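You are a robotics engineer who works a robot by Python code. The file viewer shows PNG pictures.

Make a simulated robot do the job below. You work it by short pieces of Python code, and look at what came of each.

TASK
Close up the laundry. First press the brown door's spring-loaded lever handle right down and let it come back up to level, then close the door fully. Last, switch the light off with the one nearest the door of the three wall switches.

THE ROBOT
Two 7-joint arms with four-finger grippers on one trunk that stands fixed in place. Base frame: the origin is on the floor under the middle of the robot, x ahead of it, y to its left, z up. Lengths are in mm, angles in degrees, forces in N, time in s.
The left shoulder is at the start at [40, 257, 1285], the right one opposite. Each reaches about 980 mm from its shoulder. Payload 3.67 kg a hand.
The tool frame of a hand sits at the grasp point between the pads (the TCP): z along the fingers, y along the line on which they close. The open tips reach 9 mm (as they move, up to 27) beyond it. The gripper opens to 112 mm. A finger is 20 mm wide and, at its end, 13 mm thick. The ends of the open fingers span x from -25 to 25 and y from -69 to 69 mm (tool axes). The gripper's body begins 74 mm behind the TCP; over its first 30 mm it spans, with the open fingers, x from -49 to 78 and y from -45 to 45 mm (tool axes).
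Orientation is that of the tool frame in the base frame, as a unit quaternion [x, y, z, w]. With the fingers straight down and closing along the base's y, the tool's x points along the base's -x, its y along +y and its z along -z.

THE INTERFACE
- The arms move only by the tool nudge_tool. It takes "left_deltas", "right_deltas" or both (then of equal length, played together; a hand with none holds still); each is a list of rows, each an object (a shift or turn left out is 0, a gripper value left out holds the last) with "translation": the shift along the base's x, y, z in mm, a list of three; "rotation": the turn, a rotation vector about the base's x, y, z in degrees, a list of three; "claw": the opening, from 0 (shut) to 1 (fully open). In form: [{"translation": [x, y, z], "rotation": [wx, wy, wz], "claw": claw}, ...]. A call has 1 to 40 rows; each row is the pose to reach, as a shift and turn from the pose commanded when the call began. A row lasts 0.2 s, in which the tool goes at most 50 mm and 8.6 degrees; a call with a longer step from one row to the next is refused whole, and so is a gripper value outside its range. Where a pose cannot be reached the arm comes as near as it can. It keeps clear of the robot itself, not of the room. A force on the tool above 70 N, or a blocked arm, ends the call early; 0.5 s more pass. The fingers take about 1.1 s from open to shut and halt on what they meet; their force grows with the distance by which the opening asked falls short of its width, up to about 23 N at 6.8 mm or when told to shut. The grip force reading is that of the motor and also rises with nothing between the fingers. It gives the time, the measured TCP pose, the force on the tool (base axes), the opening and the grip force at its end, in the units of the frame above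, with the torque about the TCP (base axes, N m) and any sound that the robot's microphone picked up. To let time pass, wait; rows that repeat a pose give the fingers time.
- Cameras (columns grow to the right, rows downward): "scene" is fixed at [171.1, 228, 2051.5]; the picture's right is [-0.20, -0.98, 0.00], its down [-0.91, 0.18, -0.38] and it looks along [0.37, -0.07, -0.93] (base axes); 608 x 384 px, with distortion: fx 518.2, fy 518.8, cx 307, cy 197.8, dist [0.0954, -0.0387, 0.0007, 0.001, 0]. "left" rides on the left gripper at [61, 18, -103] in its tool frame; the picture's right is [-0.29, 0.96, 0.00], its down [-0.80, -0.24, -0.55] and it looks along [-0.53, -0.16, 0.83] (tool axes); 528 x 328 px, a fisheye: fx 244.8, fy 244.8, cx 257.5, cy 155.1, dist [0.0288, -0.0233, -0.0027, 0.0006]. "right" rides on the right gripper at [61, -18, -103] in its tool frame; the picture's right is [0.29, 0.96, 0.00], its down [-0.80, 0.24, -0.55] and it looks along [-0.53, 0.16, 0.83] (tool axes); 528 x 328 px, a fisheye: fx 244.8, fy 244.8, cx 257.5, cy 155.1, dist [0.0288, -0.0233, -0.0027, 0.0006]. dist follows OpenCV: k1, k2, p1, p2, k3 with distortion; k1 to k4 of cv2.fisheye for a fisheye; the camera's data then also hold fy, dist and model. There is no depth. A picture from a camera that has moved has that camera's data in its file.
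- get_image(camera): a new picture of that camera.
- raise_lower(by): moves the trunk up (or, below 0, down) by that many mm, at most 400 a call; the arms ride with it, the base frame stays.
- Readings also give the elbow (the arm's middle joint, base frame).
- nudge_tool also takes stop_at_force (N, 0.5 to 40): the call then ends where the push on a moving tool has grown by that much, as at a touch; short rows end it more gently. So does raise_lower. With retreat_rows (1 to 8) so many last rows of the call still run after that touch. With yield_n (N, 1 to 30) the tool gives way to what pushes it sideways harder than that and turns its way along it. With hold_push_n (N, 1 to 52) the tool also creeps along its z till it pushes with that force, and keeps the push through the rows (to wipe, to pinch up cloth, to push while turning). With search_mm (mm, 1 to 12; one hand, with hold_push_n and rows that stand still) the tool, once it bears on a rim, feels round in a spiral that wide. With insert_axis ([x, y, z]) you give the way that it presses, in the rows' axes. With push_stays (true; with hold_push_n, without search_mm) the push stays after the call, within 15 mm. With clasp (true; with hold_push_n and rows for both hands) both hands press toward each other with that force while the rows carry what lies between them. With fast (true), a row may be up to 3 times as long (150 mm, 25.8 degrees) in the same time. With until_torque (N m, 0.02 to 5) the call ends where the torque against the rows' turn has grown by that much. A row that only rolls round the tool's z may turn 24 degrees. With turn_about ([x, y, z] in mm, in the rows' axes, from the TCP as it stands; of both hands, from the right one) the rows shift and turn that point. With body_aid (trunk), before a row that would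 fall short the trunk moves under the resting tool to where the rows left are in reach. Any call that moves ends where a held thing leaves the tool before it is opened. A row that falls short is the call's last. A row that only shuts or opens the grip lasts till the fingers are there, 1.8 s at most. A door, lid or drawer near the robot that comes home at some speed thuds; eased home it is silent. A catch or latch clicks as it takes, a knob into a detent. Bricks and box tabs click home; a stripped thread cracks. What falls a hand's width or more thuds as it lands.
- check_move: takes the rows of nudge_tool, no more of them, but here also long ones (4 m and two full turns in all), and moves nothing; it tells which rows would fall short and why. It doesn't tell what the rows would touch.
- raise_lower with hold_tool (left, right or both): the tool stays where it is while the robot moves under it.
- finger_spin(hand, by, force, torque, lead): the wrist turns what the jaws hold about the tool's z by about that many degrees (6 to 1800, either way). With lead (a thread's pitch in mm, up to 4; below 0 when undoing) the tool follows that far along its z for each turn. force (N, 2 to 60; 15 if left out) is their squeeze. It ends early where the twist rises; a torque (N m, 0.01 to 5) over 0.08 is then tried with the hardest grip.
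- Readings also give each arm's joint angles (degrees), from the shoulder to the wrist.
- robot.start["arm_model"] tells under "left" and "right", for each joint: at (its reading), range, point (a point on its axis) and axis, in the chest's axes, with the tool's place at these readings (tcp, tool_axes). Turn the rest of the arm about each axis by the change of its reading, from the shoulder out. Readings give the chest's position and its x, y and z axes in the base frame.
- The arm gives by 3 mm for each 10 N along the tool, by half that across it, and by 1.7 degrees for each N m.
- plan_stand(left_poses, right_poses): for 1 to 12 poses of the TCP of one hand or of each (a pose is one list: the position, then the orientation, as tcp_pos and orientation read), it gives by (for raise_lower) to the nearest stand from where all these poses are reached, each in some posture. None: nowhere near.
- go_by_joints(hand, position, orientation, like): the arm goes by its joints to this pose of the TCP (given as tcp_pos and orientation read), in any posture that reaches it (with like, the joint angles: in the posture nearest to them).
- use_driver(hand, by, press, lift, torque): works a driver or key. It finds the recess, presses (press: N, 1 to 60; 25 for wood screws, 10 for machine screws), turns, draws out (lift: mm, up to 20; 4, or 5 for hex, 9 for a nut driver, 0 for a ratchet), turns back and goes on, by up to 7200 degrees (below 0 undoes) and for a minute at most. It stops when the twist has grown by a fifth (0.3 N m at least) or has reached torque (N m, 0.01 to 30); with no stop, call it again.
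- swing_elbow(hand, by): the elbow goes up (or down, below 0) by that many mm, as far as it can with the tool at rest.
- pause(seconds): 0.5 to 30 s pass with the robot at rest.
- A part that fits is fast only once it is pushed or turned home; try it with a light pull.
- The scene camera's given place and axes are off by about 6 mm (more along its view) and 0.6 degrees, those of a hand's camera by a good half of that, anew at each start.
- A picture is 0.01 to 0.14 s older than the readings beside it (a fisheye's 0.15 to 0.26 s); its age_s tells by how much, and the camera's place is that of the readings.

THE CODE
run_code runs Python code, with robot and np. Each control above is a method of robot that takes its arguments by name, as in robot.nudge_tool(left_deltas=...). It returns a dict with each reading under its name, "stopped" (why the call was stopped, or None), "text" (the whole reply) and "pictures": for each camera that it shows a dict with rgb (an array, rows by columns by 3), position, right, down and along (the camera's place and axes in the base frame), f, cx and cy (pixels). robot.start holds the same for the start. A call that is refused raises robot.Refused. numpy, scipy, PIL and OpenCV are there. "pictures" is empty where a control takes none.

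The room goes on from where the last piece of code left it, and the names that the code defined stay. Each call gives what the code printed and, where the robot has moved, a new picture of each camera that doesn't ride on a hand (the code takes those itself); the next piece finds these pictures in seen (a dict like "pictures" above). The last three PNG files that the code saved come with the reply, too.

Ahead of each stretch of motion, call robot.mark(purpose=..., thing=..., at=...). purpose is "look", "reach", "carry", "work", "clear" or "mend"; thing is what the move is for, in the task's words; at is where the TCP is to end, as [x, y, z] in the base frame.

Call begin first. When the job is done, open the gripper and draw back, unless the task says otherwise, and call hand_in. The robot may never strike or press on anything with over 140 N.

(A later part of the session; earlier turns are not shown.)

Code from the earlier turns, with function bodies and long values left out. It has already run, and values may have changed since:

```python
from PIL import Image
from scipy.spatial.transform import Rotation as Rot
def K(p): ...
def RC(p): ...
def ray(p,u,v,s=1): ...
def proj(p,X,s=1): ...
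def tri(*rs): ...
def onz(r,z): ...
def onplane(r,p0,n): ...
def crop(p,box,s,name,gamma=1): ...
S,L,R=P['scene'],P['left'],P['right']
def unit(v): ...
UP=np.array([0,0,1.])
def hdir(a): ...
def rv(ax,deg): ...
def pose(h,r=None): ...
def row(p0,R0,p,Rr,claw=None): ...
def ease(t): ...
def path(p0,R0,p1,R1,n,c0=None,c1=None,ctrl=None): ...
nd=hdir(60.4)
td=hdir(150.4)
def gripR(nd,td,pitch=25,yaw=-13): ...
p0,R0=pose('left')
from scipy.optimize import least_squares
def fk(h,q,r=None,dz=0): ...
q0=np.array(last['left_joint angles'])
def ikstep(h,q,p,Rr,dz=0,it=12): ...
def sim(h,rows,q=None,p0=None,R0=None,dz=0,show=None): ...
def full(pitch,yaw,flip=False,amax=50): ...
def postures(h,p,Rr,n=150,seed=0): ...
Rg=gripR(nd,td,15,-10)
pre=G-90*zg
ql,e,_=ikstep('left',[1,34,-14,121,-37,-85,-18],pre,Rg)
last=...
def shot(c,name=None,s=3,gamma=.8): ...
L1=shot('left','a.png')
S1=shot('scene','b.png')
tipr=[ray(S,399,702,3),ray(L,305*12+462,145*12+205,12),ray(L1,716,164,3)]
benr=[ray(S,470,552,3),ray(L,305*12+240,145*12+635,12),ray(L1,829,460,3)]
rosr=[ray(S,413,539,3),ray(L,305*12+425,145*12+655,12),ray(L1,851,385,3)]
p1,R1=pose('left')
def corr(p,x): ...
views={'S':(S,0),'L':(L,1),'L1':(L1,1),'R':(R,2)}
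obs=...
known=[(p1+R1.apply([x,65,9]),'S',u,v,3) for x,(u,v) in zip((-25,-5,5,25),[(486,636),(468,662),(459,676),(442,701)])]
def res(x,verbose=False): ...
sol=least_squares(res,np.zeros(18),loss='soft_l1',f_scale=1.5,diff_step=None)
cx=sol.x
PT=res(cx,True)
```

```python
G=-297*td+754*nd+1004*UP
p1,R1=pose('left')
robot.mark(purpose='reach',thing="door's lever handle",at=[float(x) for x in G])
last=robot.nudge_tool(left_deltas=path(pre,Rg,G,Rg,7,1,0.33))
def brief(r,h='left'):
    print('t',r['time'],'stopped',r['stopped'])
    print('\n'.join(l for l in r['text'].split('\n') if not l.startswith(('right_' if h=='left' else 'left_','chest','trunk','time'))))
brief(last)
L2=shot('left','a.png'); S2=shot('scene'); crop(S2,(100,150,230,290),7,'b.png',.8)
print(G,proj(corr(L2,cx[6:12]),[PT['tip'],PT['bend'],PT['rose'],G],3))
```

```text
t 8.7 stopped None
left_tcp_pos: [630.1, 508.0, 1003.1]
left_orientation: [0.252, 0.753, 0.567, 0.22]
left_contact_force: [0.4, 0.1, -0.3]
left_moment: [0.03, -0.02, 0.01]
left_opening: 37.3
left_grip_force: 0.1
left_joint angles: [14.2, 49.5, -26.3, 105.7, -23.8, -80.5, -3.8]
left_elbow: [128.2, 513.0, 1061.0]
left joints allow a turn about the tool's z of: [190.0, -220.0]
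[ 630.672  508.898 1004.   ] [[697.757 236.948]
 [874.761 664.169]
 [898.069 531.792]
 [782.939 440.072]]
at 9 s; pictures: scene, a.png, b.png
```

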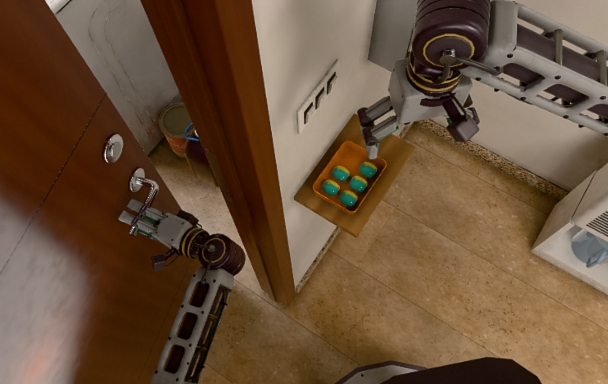

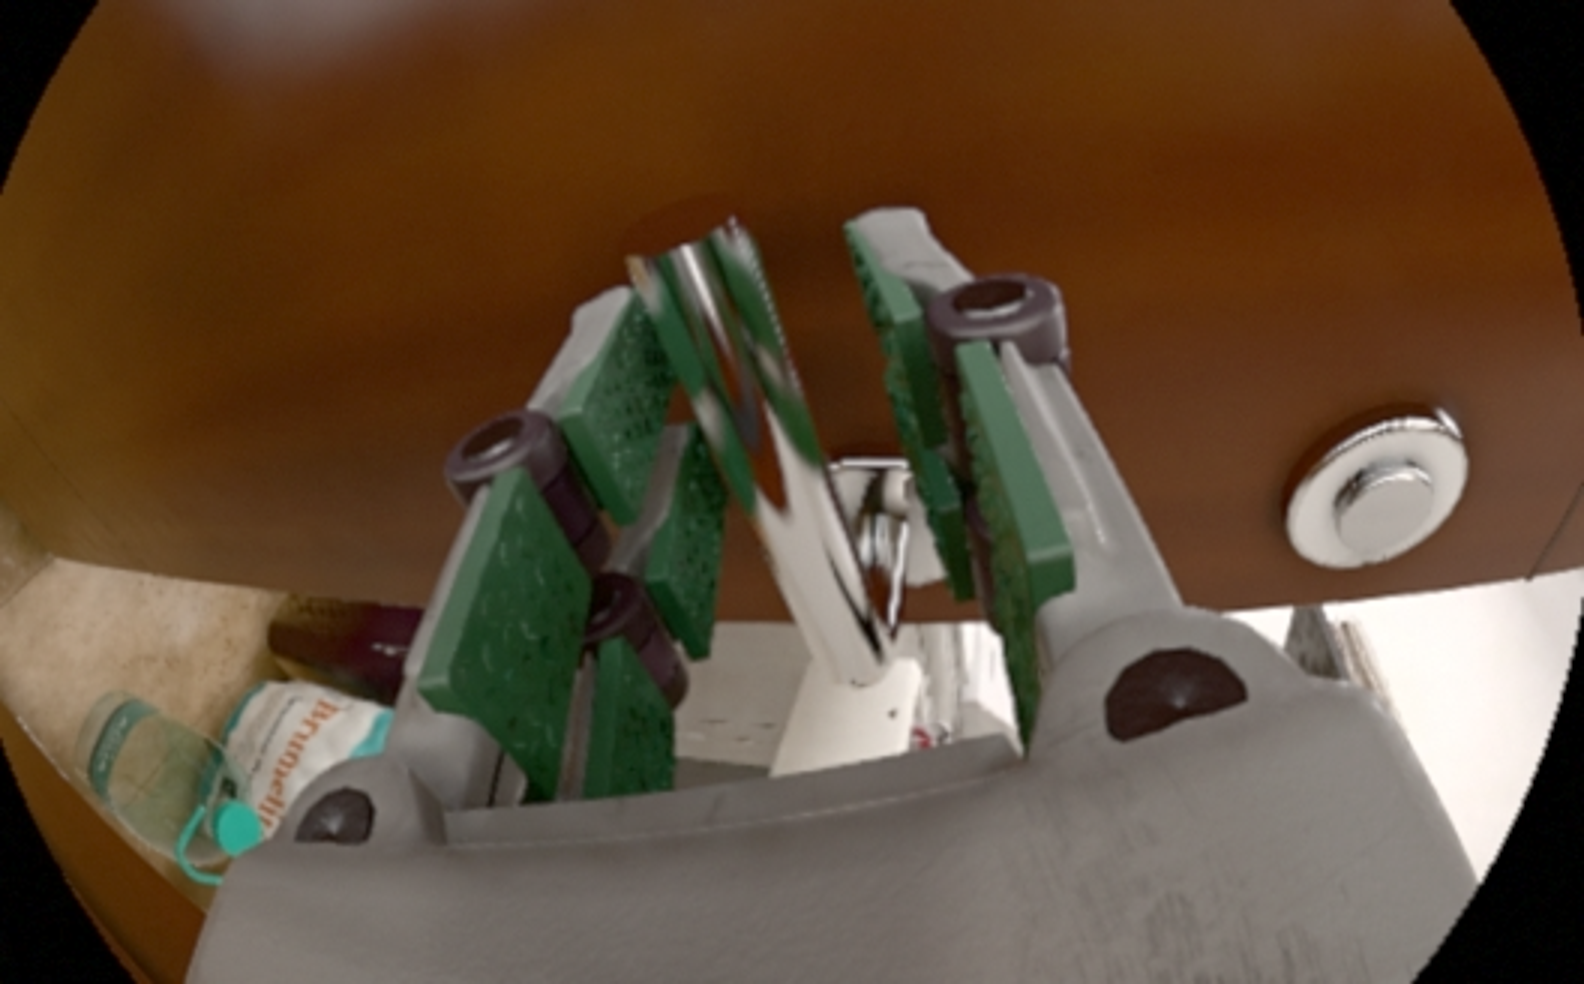

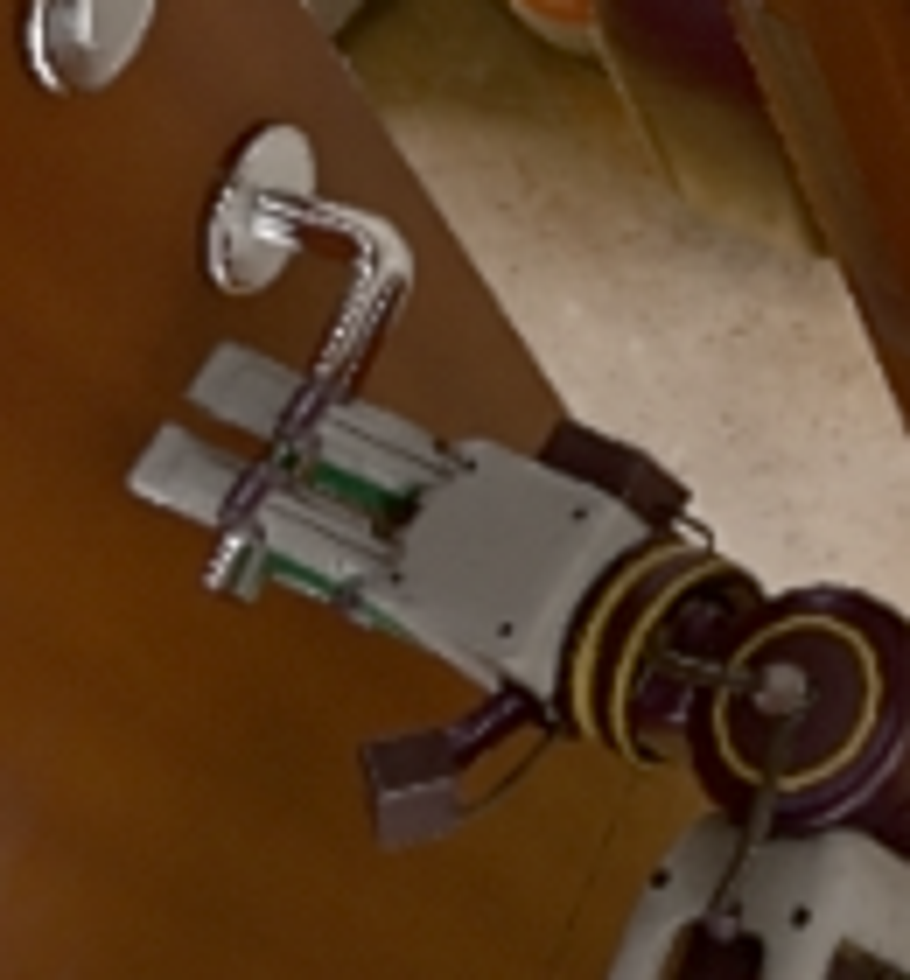

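```python
views['L2']=(L2,1)
obs['tip'].append(('L2',683,233,3))
obs['lock']=[('S',341,446,3),('L2',1377,493,3)]
obs['seam']=[('S',319,281,3),('L2',1530,578,3)]
obs['foot'].append(('L2',52,556,3))
sol=least_squares(res,cx,loss='soft_l1',f_scale=1.5); cx=sol.x; print(cx.reshape(3,6)); PT=res(cx,True)
p2,R2=pose('left'); c2=corr(L2,cx[6:12])
for k in ['tip','bend','rose']: print(k,R2.inv().apply(PT[k]-p2))
ya=R2.apply([0,1,0])
for q,y in [((846,228),18.6),((897,320),18.6),((637,290),-18.6),((574,418),-18.6),((626,522),-18.6),((704,657),-18.6),((958,348),18.6)]:
    print(q,R2.inv().apply(onplane(ray(c2,*q,3),p2+ya*y,ya)-p2))
for q in [(683,233),(790,490),(846,640)]:
    X=onplane(ray(c2,*q,3),755*nd,nd); print(X,X@td,R2.inv().apply(X-p2))
```

```text
[[-1.58  -4.129  3.293  0.269 -0.426  0.188]
 [ 0.926  1.425  0.408 -0.078 -0.275  0.073]
 [-1.323  0.207  0.723  0.077 -0.236 -0.038]]
tip [ 596.9  528.3 1002.1] [ 0.2  0.3  0.1 -0.9 -1.4 -0.5 -0.6  0.5  0.8  0.2] t,n -258.0 754.1
bend [ 701.1  471.2 1004. ] [-0.6  0.8  0.7  0.6 -0.1  0.6] t,n -376.9 756.0
rose [ 720.4  507.6 1005.5] [ 0.6  0.  -0.5  1.1 -0.2 -0.6] t,n -375.7 797.2
foot [759.7 478.4  56.7] [-0.1  0.  -0.7  0.  -0.5 -1.2  0.6  0.7] t,n -424.2 791.2
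jamb [579.2 240.1   7.7] [-0.2 -0.4 -0.2 -0.4 -0.  -0.3] t,n -385.0 494.9
jamb2 [654.7 330.5  60.4] [ 0.4  1.   0.3  1.   0.3 -0.1] t,n -406.0 610.7
pl1 [ 677.4  152.1 1158.2] [-0.  -0.1  0.  -0.1] t,n -513.9 466.8
pl2 [ 677.7  152.1 1237.3] [-0.1  0.7 -0.3  0.5] t,n -514.1 467.0
pl3 [ 778.3   54.6 1232.2] [ 0.2 -0.3  0.2 -0.2] t,n -649.7 431.9
sh1 [656.2 174.5 889.1] [ 0.1 -0.3  0.1 -0.8  0.5  0.4] t,n -484.4 475.8
sh2 [535.2  46.8 880.2] [-0.5 -0.5 -0.2 -0.7] t,n -442.2 305.0
sh4 [850.2 -22.9 900.4] [ 0.1 -0.1  0.2  0.4 -0.4 -0.5] t,n -750.6 400.1
pod1 [658.8  83.  905.6] [ 0.   0.  -0.   0.1] t,n -531.9 397.6
pod2 [622.7  47.7 908.3] [0.1 0.2 0.  0.2] t,n -517.8 349.1
pod3 [689.5 -17.2 901.6] [-0.  -0.1  0.  -0.1] t,n -608.0 325.7
deh [ 600.5 -741.1   38.3] [ 0.   0.2  0.   0.4 -0.3 -0.1] t,n -888.2 -347.8
lock [ 723.9  512.  1145. ] [-0.2  0.1 -0.   0.1] t,n -376.5 802.7
seam [ 779.1  485.8 1244.5] [ 0.2 -0.   0.  -0.1] t,n -437.5 807.2
tip [38.586 -0.606 -5.199]
bend [-78.324   1.592  16.242]
rose [-70.481  13.991  54.808]
(846, 228) [  67.695   18.6   -125.856]
(897, 320) [  63.833   18.6   -108.897]
(637, 290) [ 24.677 -18.6    23.933]
(574, 418) [ 25.161 -18.6   -23.766]
(626, 522) [  8.194 -18.6   -24.195]
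(704, 657) [-22.111 -18.6   -22.809]
(958, 348) [  62.233   18.6   -104.89 ]
[ 597.479  528.905 1001.348] -258.2566050592767 [38.547 -1.115 -4.139]
[ 643.086  502.997 1001.501] -310.70890024775287 [-13.154  -1.007   4.711]
[ 688.372  477.27  1000.162] -362.7924659176817 [-64.423  -2.337  13.886]
at 9 s; pictures: none, as the robot has not moved
```

```python
last=robot.nudge_tool(left_deltas=[{'claw':0.0}])
brief(last)
L3=shot('left','a.png')
```

```text
t 9.5 stopped None
left_tcp_pos: [629.7, 509.4, 1001.0]
left_orientation: [0.254, 0.751, 0.569, 0.219]
left_contact_force: [0.3, -1.3, -1.7]
left_mean force: [-0.52, -0.2, -0.7]
left_moment: [-0.03, -0.01, 0.06]
left_opening: 17.0
left_grip_force: 22.7
left_joint angles: [14.1, 49.5, -26.6, 105.6, -24.2, -80.5, -3.6]
left_elbow: [126.1, 516.7, 1060.4]
left joints allow a turn about the tool's z of: [190.0, -220.0]
at 10 s; pictures: scene, a.png
```

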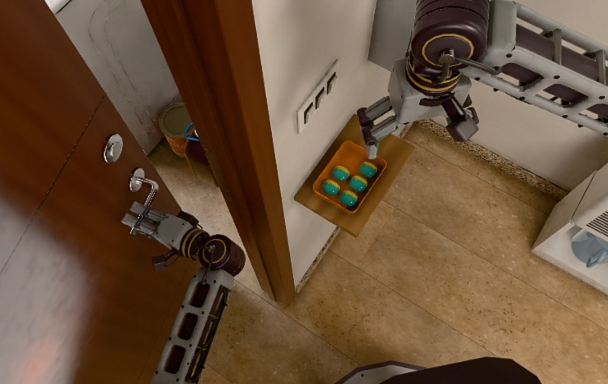

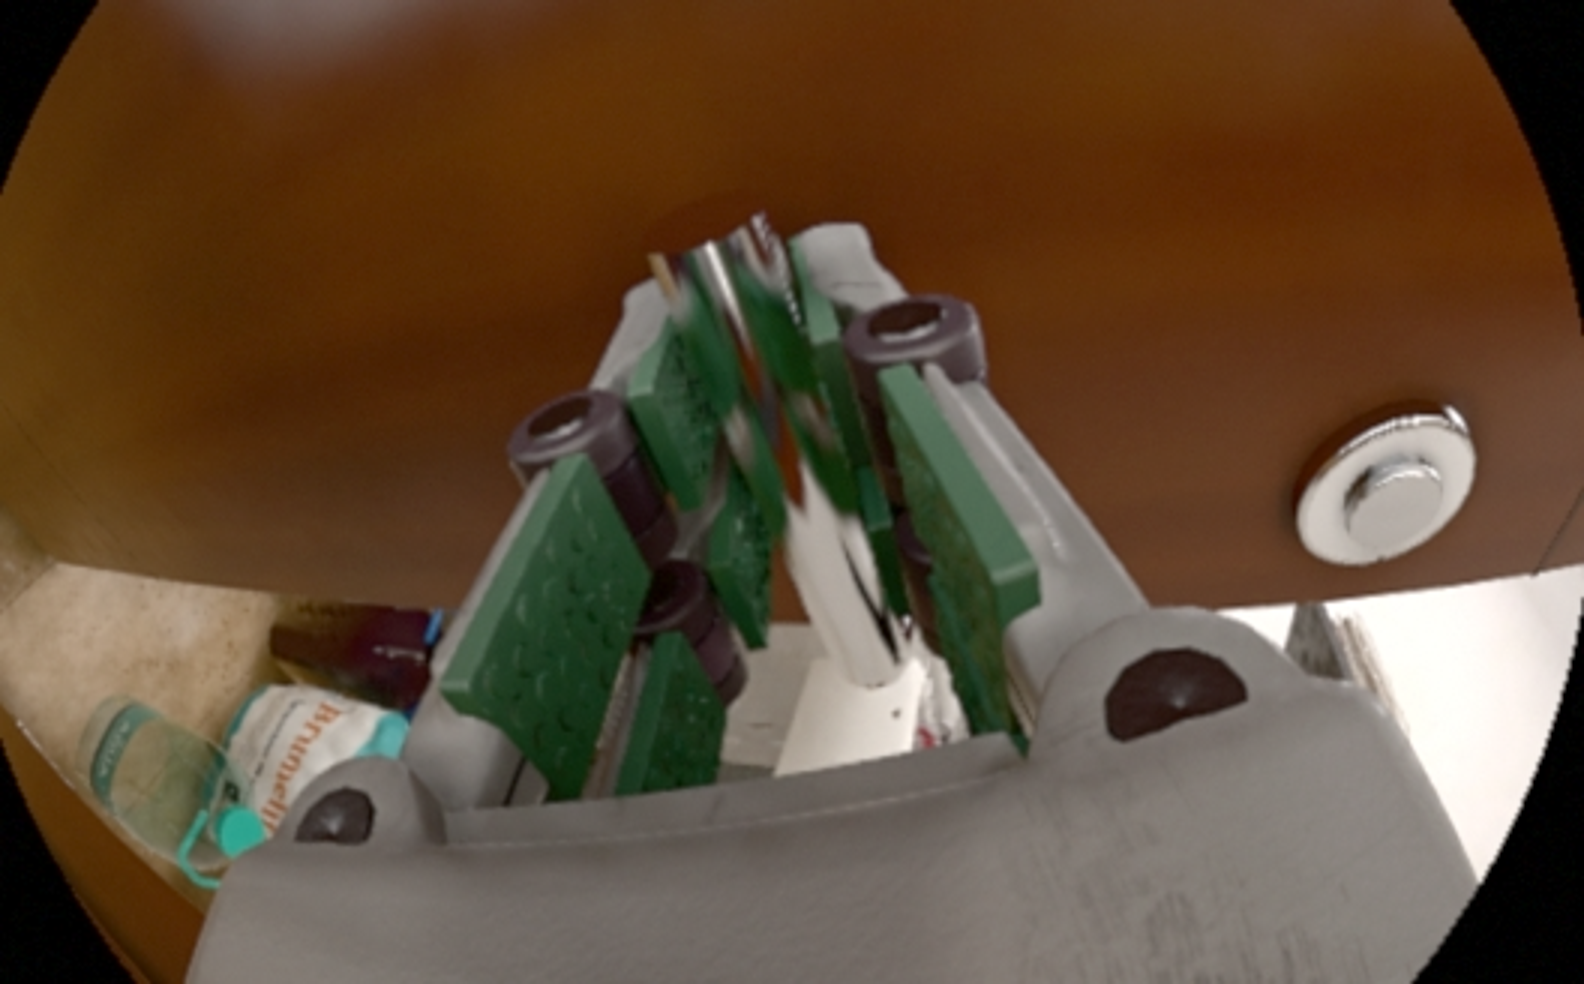

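```python
pg,Rgg=pose('left')
piv=-376*td+(pg@nd)*nd+1002*UP
def lev(a):
    q=rv(nd,-a); return piv+q.apply(pg-piv), q*Rgg
def levstate():
    p,Rr=pose('left'); d=p-piv
    a=np.degrees(np.arctan2(-d[2],d@td)); ar=-np.degrees((Rr*Rgg.inv()).as_rotvec())@nd
    F=np.array(last['left_contact_force']); M=np.array(last['left_moment'])
    rad=unit(d-(d@nd)*nd); tang=np.cross(nd,rad)
    print('angle pos %.1f rot %.1f r %.1f Ftan %.1f Frad %.1f Fn %.1f torque %.2f'%(a,ar,np.linalg.norm(d),F@tang,F@rad,F@nd,(np.cross(d/1000,F)+M)@nd))
    return a,ar
def levrows(a0,a1,n):
    pa,Ra=lev(a0); return [row(pa,Ra,*lev(a)) for a in np.linspace(a0,a1,n+1)[1:]]
robot.mark(purpose='work',thing="door's lever handle",at=[float(x) for x in lev(28)[0]])
last=robot.nudge_tool(left_deltas=levrows(0,28,8),stop_at_force=25)
brief(last); levstate()
L4=shot('left','a.png'); S4=shot('scene'); crop(S4,(100,150,230,290),7,'b.png',.8)
```

```text
t 11.6 stopped None
left_tcp_pos: [636.3, 505.3, 965.1]
left_orientation: [0.108, 0.75, 0.52, 0.394]
left_contact_force: [-4.4, 3.0, 0.3]
left_moment: [0.49, 0.79, 0.09]
left_opening: 17.6
left_grip_force: 22.5
left_joint angles: [8.0, 44.7, -23.8, 101.0, -37.7, -69.3, 26.9]
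left_elbow: [106.4, 494.8, 1028.3]
left joints allow a turn about the tool's z of: [220.0, -180.0]
angle pos 27.0 rot 26.8 r 81.2 Ftan 2.7 Frad 4.6 Fn 0.4 torque 1.15
at 12 s; pictures: scene, a.png, b.png
```

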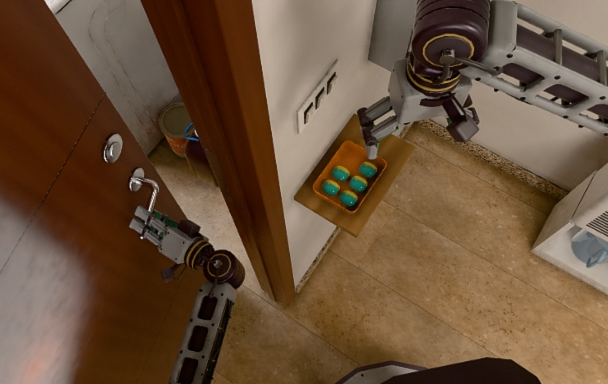

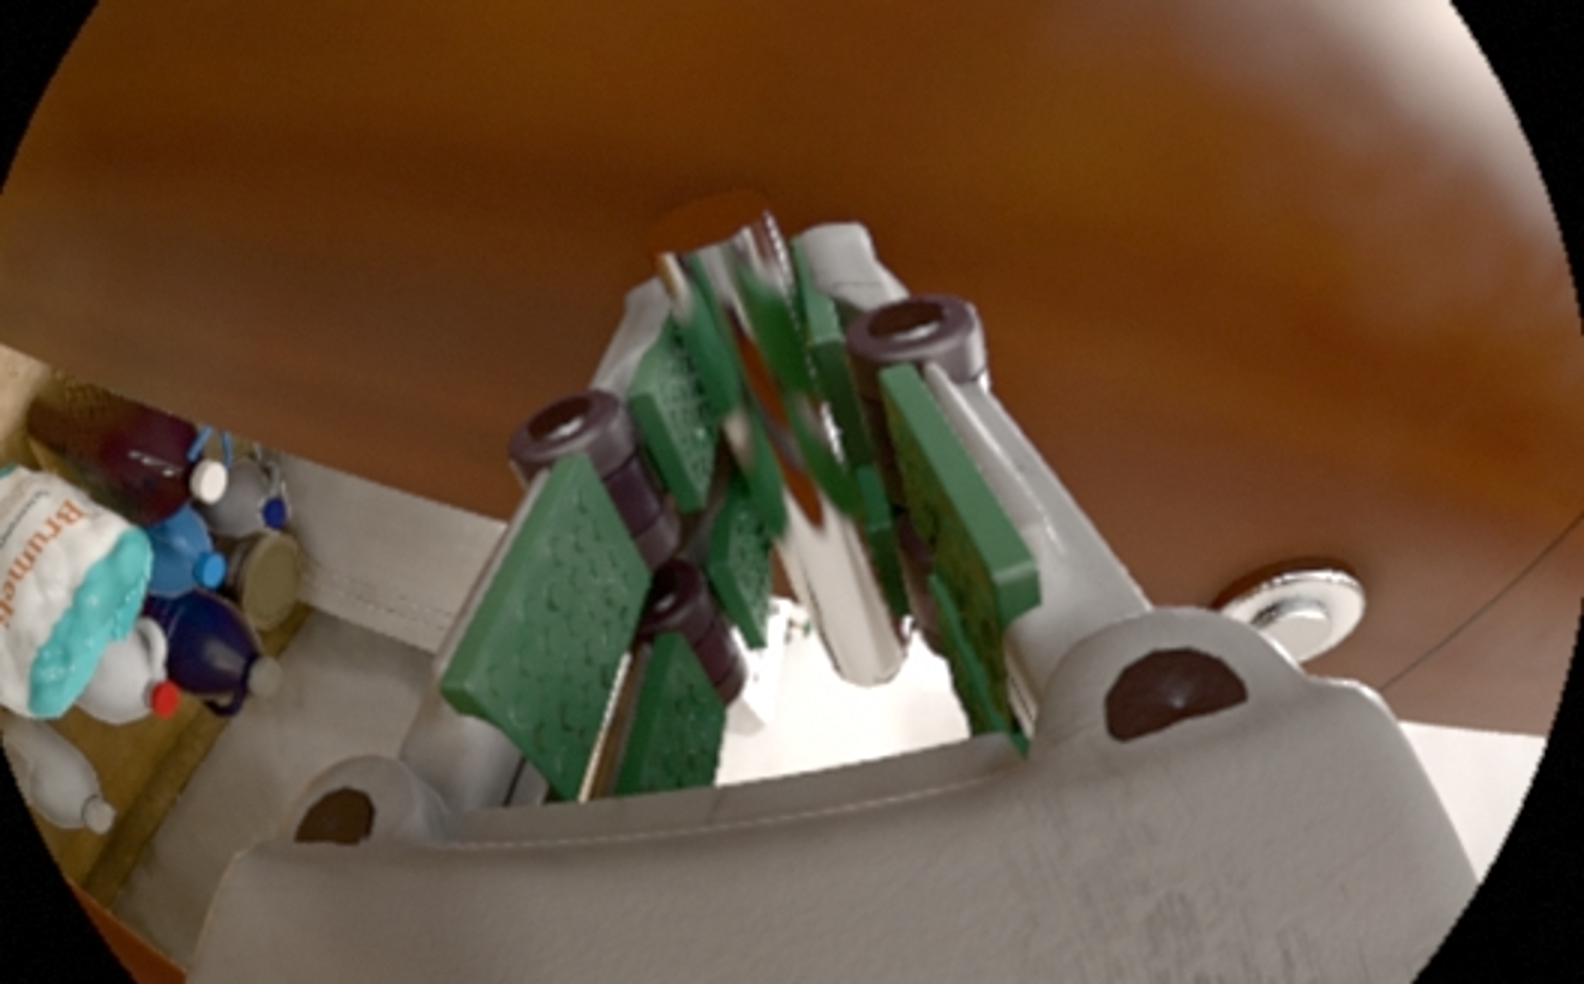

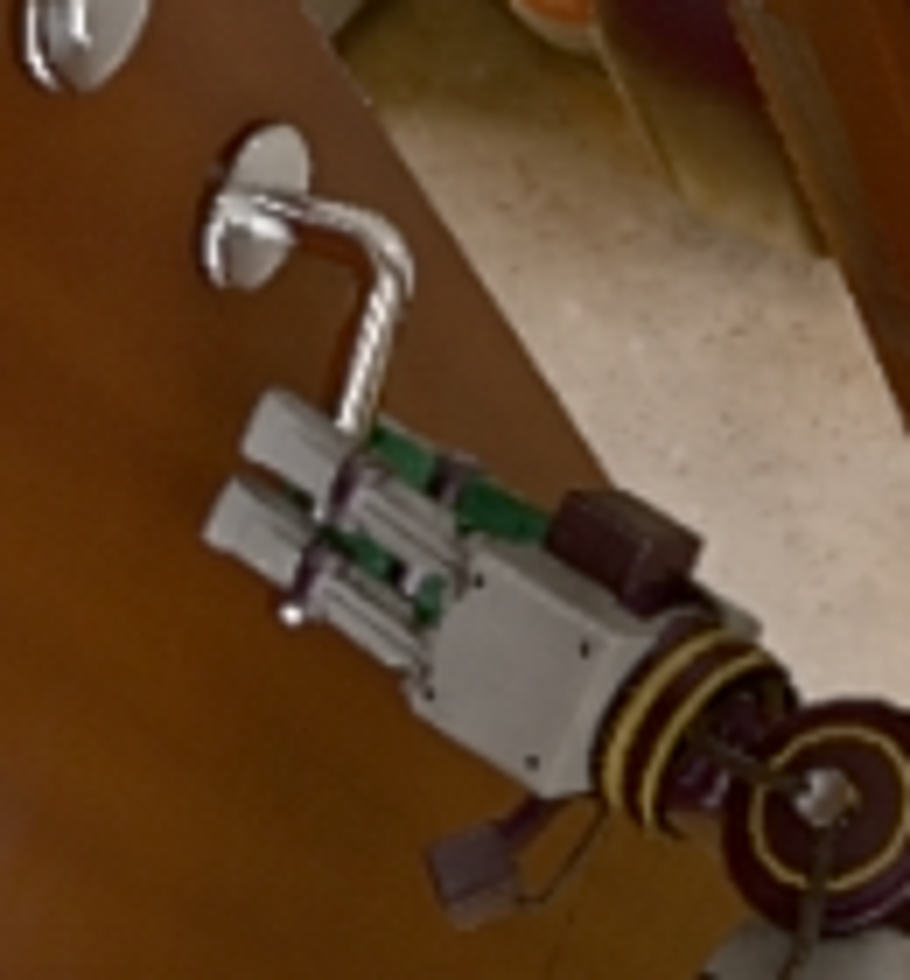

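```python
pa,Ra=lev(28)
rows=[]
for a in np.arange(30,52.1,2):
    lead=min(1.5,(a-28)*.4)
    rows.append(row(pa,Ra,lev(a)[0],lev(a-lead)[1]))
print(robot.check_move(left_deltas=rows)['text'])
robot.mark(purpose='work',thing="door's lever handle",at=[float(x) for x in lev(45)[0]])
last=robot.nudge_tool(left_deltas=rows,stop_at_force=16)
brief(last); levstate()
L5=shot('left','a.png'); S5=shot('scene'); crop(S5,(100,150,230,290),7,'b.png',.8)
```

```text
every row is in reach
t 14.4 stopped stopped in row 11 (left hand): the force on the tool changed by as much as was asked; the commanded pose now lies on the row's line, as far along as the tool got
left_tcp_pos: [650.4, 504.2, 948.5]
left_orientation: [0.02, 0.726, 0.485, 0.486]
left_contact_force: [-5.0, 5.4, 0.2]
left_moment: [0.66, 0.82, -0.15]
left_opening: 18.5
left_grip_force: 22.9
left_joint angles: [7.6, 39.8, -22.9, 95.1, -48.7, -64.1, 45.8]
left_elbow: [107.3, 469.9, 1014.3]
left joints allow a turn about the tool's z of: [240.0, -150.0]
heard: thud
stopped in row 11 (left hand): the force on the tool changed by as much as was asked; the commanded pose now lies on the row's line, as far along as the tool got
angle pos 41.9 rot 42.1 r 80.2 Ftan 4.8 Frad 5.1 Fn 2.2 torque 1.43
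at 14 s; pictures: scene, a.png, b.png
```

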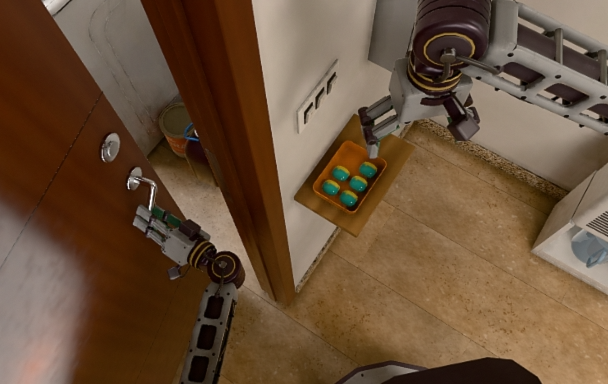

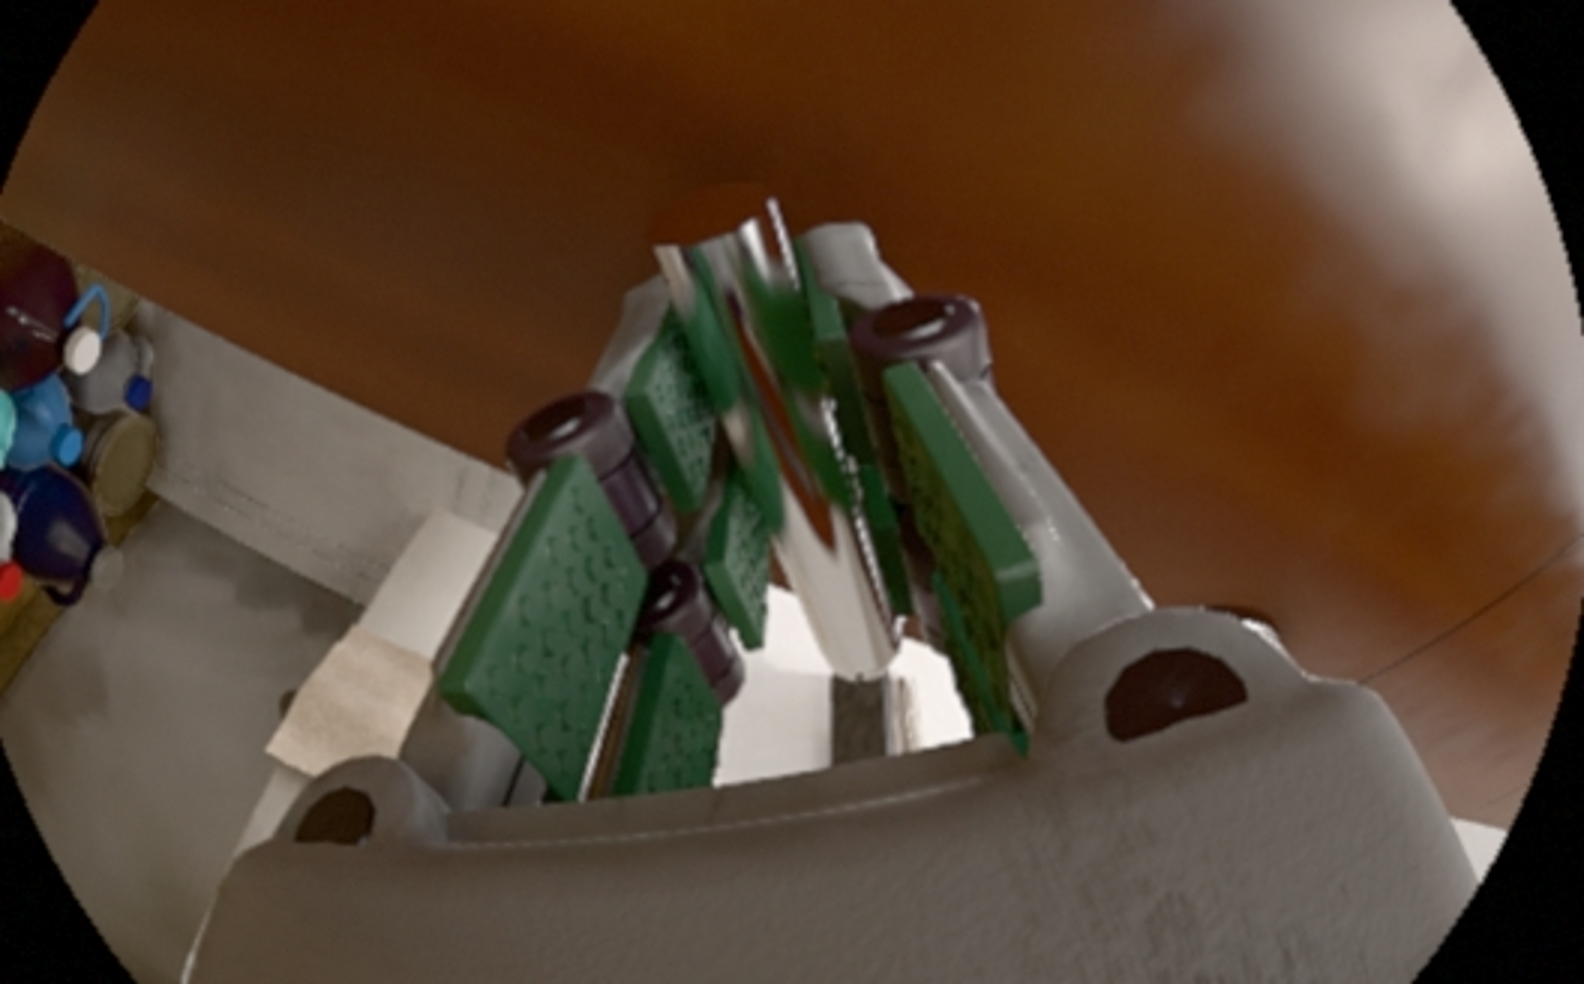

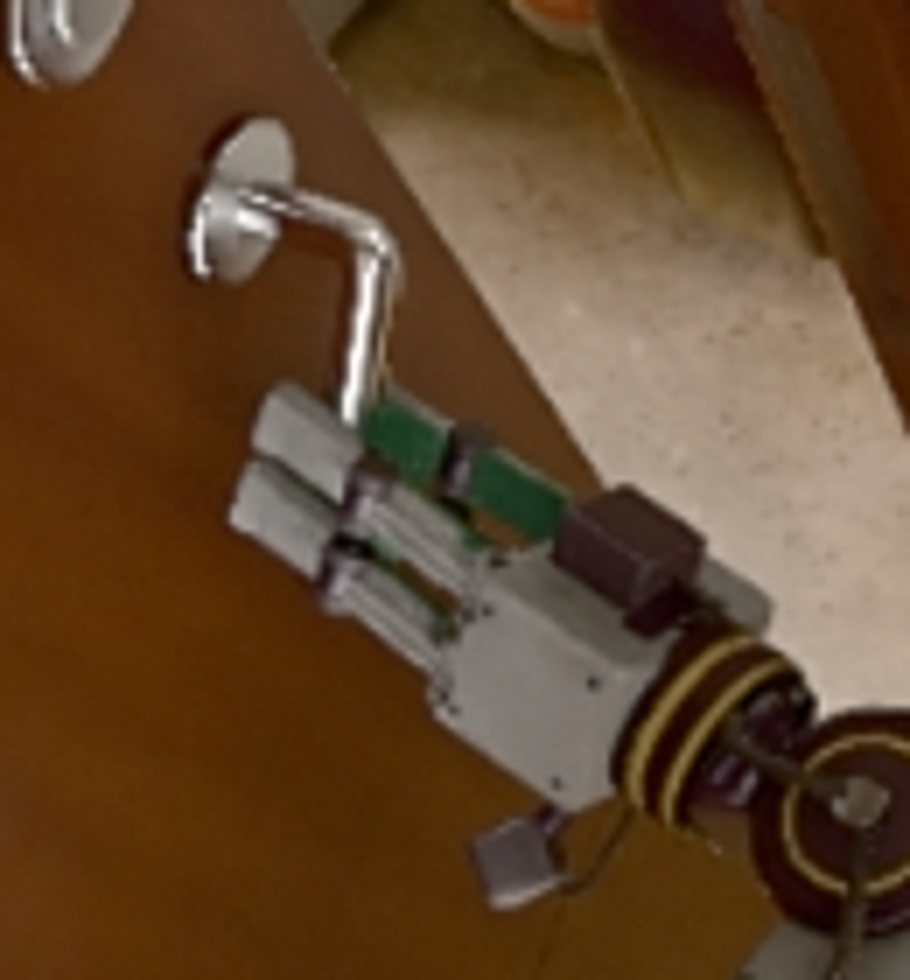

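```python
Sc=corr(S,cx[:6]); Lc=corr(L,cx[6:12]); Rc=corr(R,cx[12:])
def along_axis(r,p,a):
    o,d=r; A=np.array([a,-d]).T; s=np.linalg.lstsq(A,o-p,rcond=None)[0]; return s[0],np.linalg.norm(p+a*s[0]-o-d*s[1])
x,M,pts,ax=fk('left',q0,robot.start); off=p0-x
print('ring',along_axis(ray(Sc,368,982,3),pts[5]+off,ax[5]),'far top',along_axis(ray(Sc,185,805,3),pts[5]+off,ax[5]),'near top',along_axis(ray(Sc,400,858,3),pts[5]+off,ax[5]))
x,M,pts,ax=fk('left',last['left_joint angles']); pc,Rcur=pose('left'); off=pc-x; w=pts[5]+off; print(w,ax[5],off)
# jamb edges: intersect vertical planes seen from S and L
def vline(*rs):
    A=np.zeros((2,2));b=np.zeros(2)
    for o,d in rs:
        d=unit(d[:2]);Mm=np.eye(2)-np.outer(d,d);A+=Mm;b+=Mm@o[:2]
    return np.linalg.solve(A,b)
j1=vline(ray(Sc,180*6+440,120*6+250,6),ray(Lc,200*6+108,60*6+1100,6))
j2=vline(ray(Sc,180*6+320,120*6+250,6),ray(Lc,200*6+270,60*6+1100,6))
print('casing corner',j1,'stop corner',j2)
a=ax[5]; e1=unit(np.cross(a,UP)); e2=np.cross(a,e1)
for s in [-80,-70,-60,-50,50,60,70,80]:
    ring=np.array([w+a*s+48*(np.cos(t)*e1+np.sin(t)*e2) for t in np.linspace(0,6.28,40)])
    print(s,[np.linalg.norm(ring[:,:2]-j,axis=1).min().round(0) for j in (j1,j2)],proj(Sc,w+a*s))
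from PIL import ImageDraw
crop(S5,(170,170,310,330),7,'b.png',.6)
im=Image.open('b.png'); d=ImageDraw.Draw(im)
for j in (j1,j2):
    for z in (900,950,1000):
        u=proj(Sc,np.r_[j,z],7)[0]-170*7; d.ellipse([*(u-4),*(u+4)],outline='cyan')
im.save('b.png')
R5=shot('right','c.png')
```

```text
ring (np.float64(35.22908840501339), np.float64(0.233969286834945)) far top (np.float64(-39.14149588898825), np.float64(34.545919915600926)) near top (np.float64(30.756628320928368), np.float64(36.84312499977146))
[489.622 352.28  960.161] [-0.064 -0.008 -0.998] [ 2.276  2.978 -4.682]
casing corner [581.158 247.114] stop corner [625.144 284.886]
-80 [np.float64(89.0), np.float64(99.0)] [[219.163 258.54 ]]
-70 [np.float64(89.0), np.float64(100.0)] [[220.053 260.195]]
-60 [np.float64(89.0), np.float64(100.0)] [[220.928 261.821]]
-50 [np.float64(90.0), np.float64(101.0)] [[221.788 263.421]]
50 [np.float64(93.0), np.float64(106.0)] [[229.653 278.067]]
60 [np.float64(94.0), np.float64(107.0)] [[230.372 279.41 ]]
70 [np.float64(94.0), np.float64(107.0)] [[231.081 280.732]]
80 [np.float64(94.0), np.float64(108.0)] [[231.779 282.034]]
at 14 s; pictures: b.png, c.png
```

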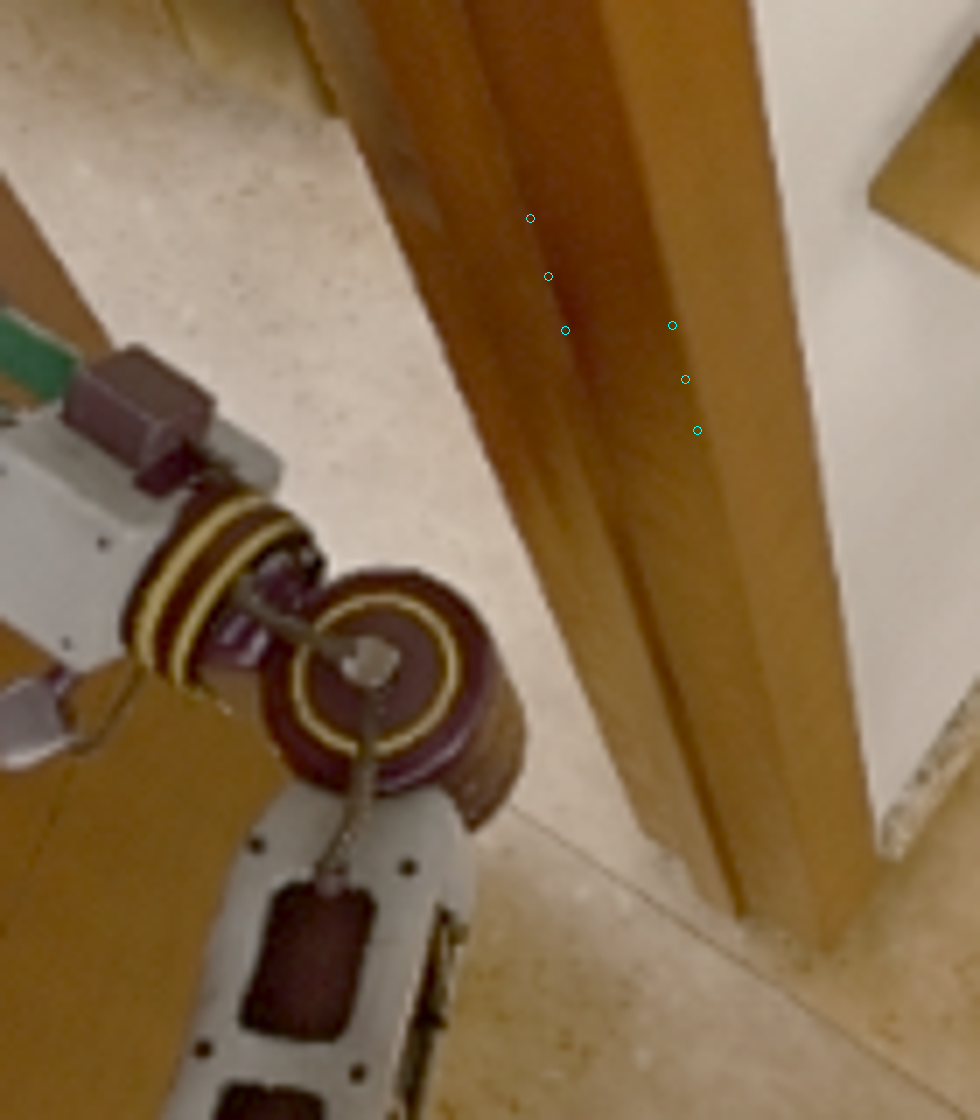

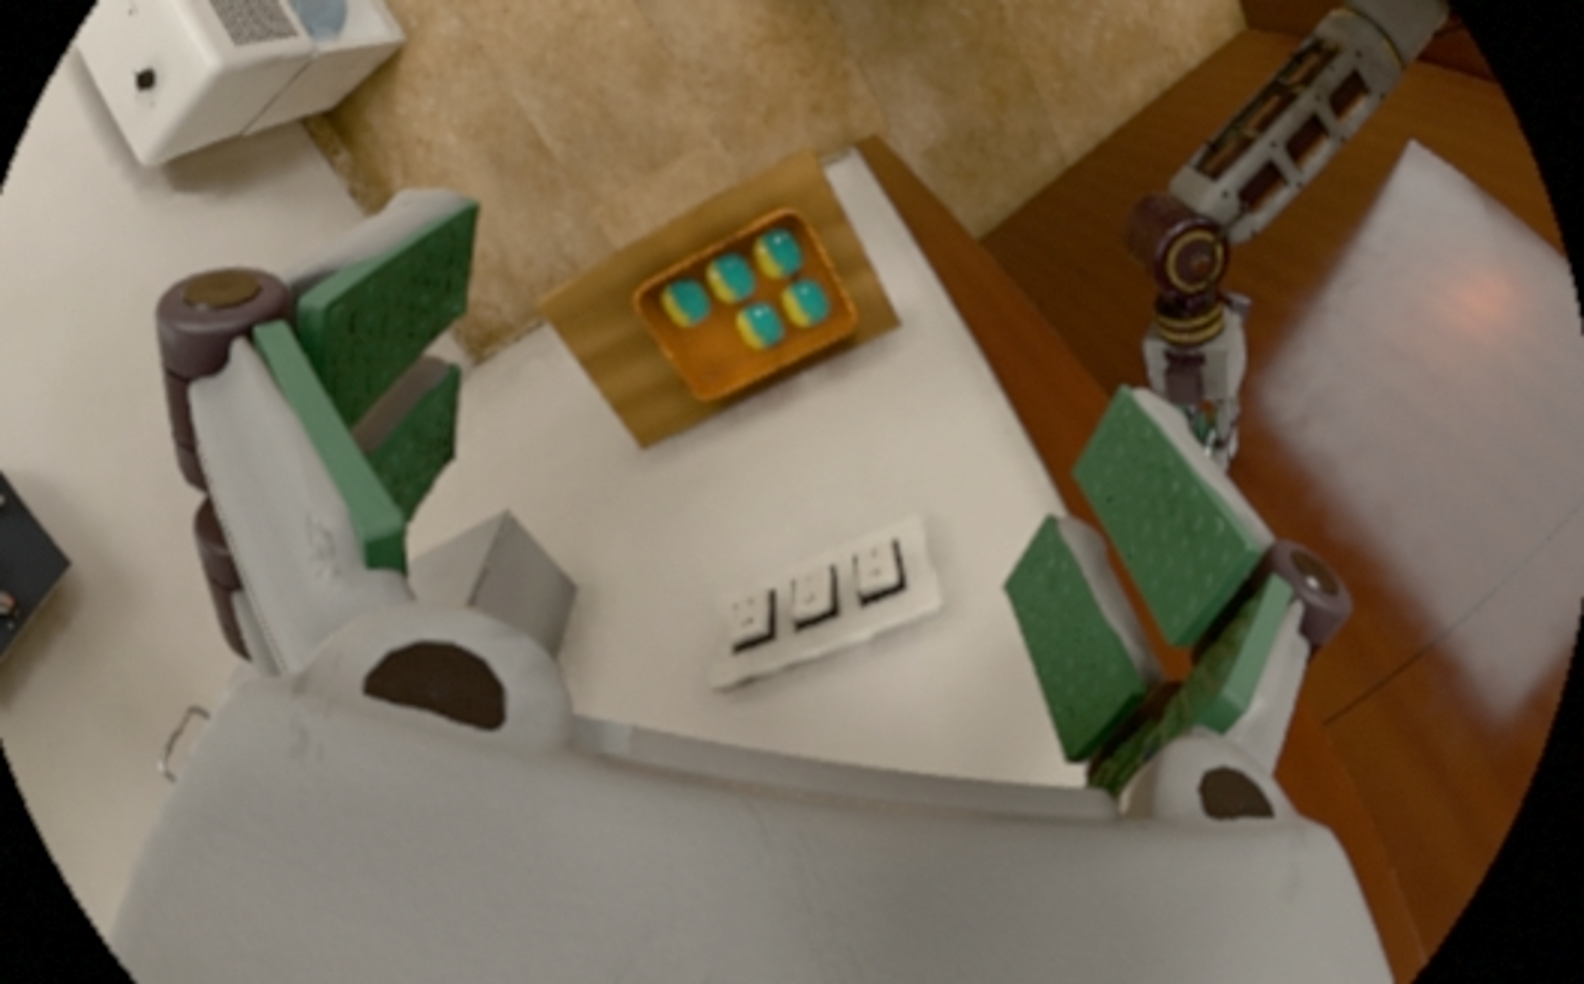

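```python
pa=lev(42.8)[0]; Ra=lev(43.5)[1]
rows=[row(pa,Ra,lev(42.8*(1-ease(s)))[0],lev(43.5*(1-ease(s)))[1]) for s in np.linspace(0,1,10)[1:]]
robot.mark(purpose='work',thing="door's lever handle",at=[float(x) for x in pg+5*nd])
last=robot.nudge_tool(left_deltas=rows)
brief(last); levstate()
L6=shot('left','a.png'); S6=shot('scene'); crop(S6,(100,150,230,290),7,'b.png',.8)
crop(R,(380,0,528,80),10,'c.png',.5)
```

```text
t 16.6 stopped None
left_tcp_pos: [633.1, 511.1, 1001.0]
left_orientation: [0.255, 0.746, 0.572, 0.226]
left_contact_force: [4.6, -3.3, 0.4]
left_moment: [-0.12, -0.18, -0.18]
left_opening: 17.2
left_grip_force: 22.8
left_joint angles: [13.5, 49.4, -26.0, 105.2, -25.0, -79.0, -3.3]
left_elbow: [124.3, 514.3, 1058.0]
left joints allow a turn about the tool's z of: [190.0, -220.0]
angle pos 0.7 rot 0.5 r 78.0 Ftan 0.3 Frad -5.6 Fn -0.6 torque -0.19
at 17 s; pictures: scene, a.png, b.png, c.png
```

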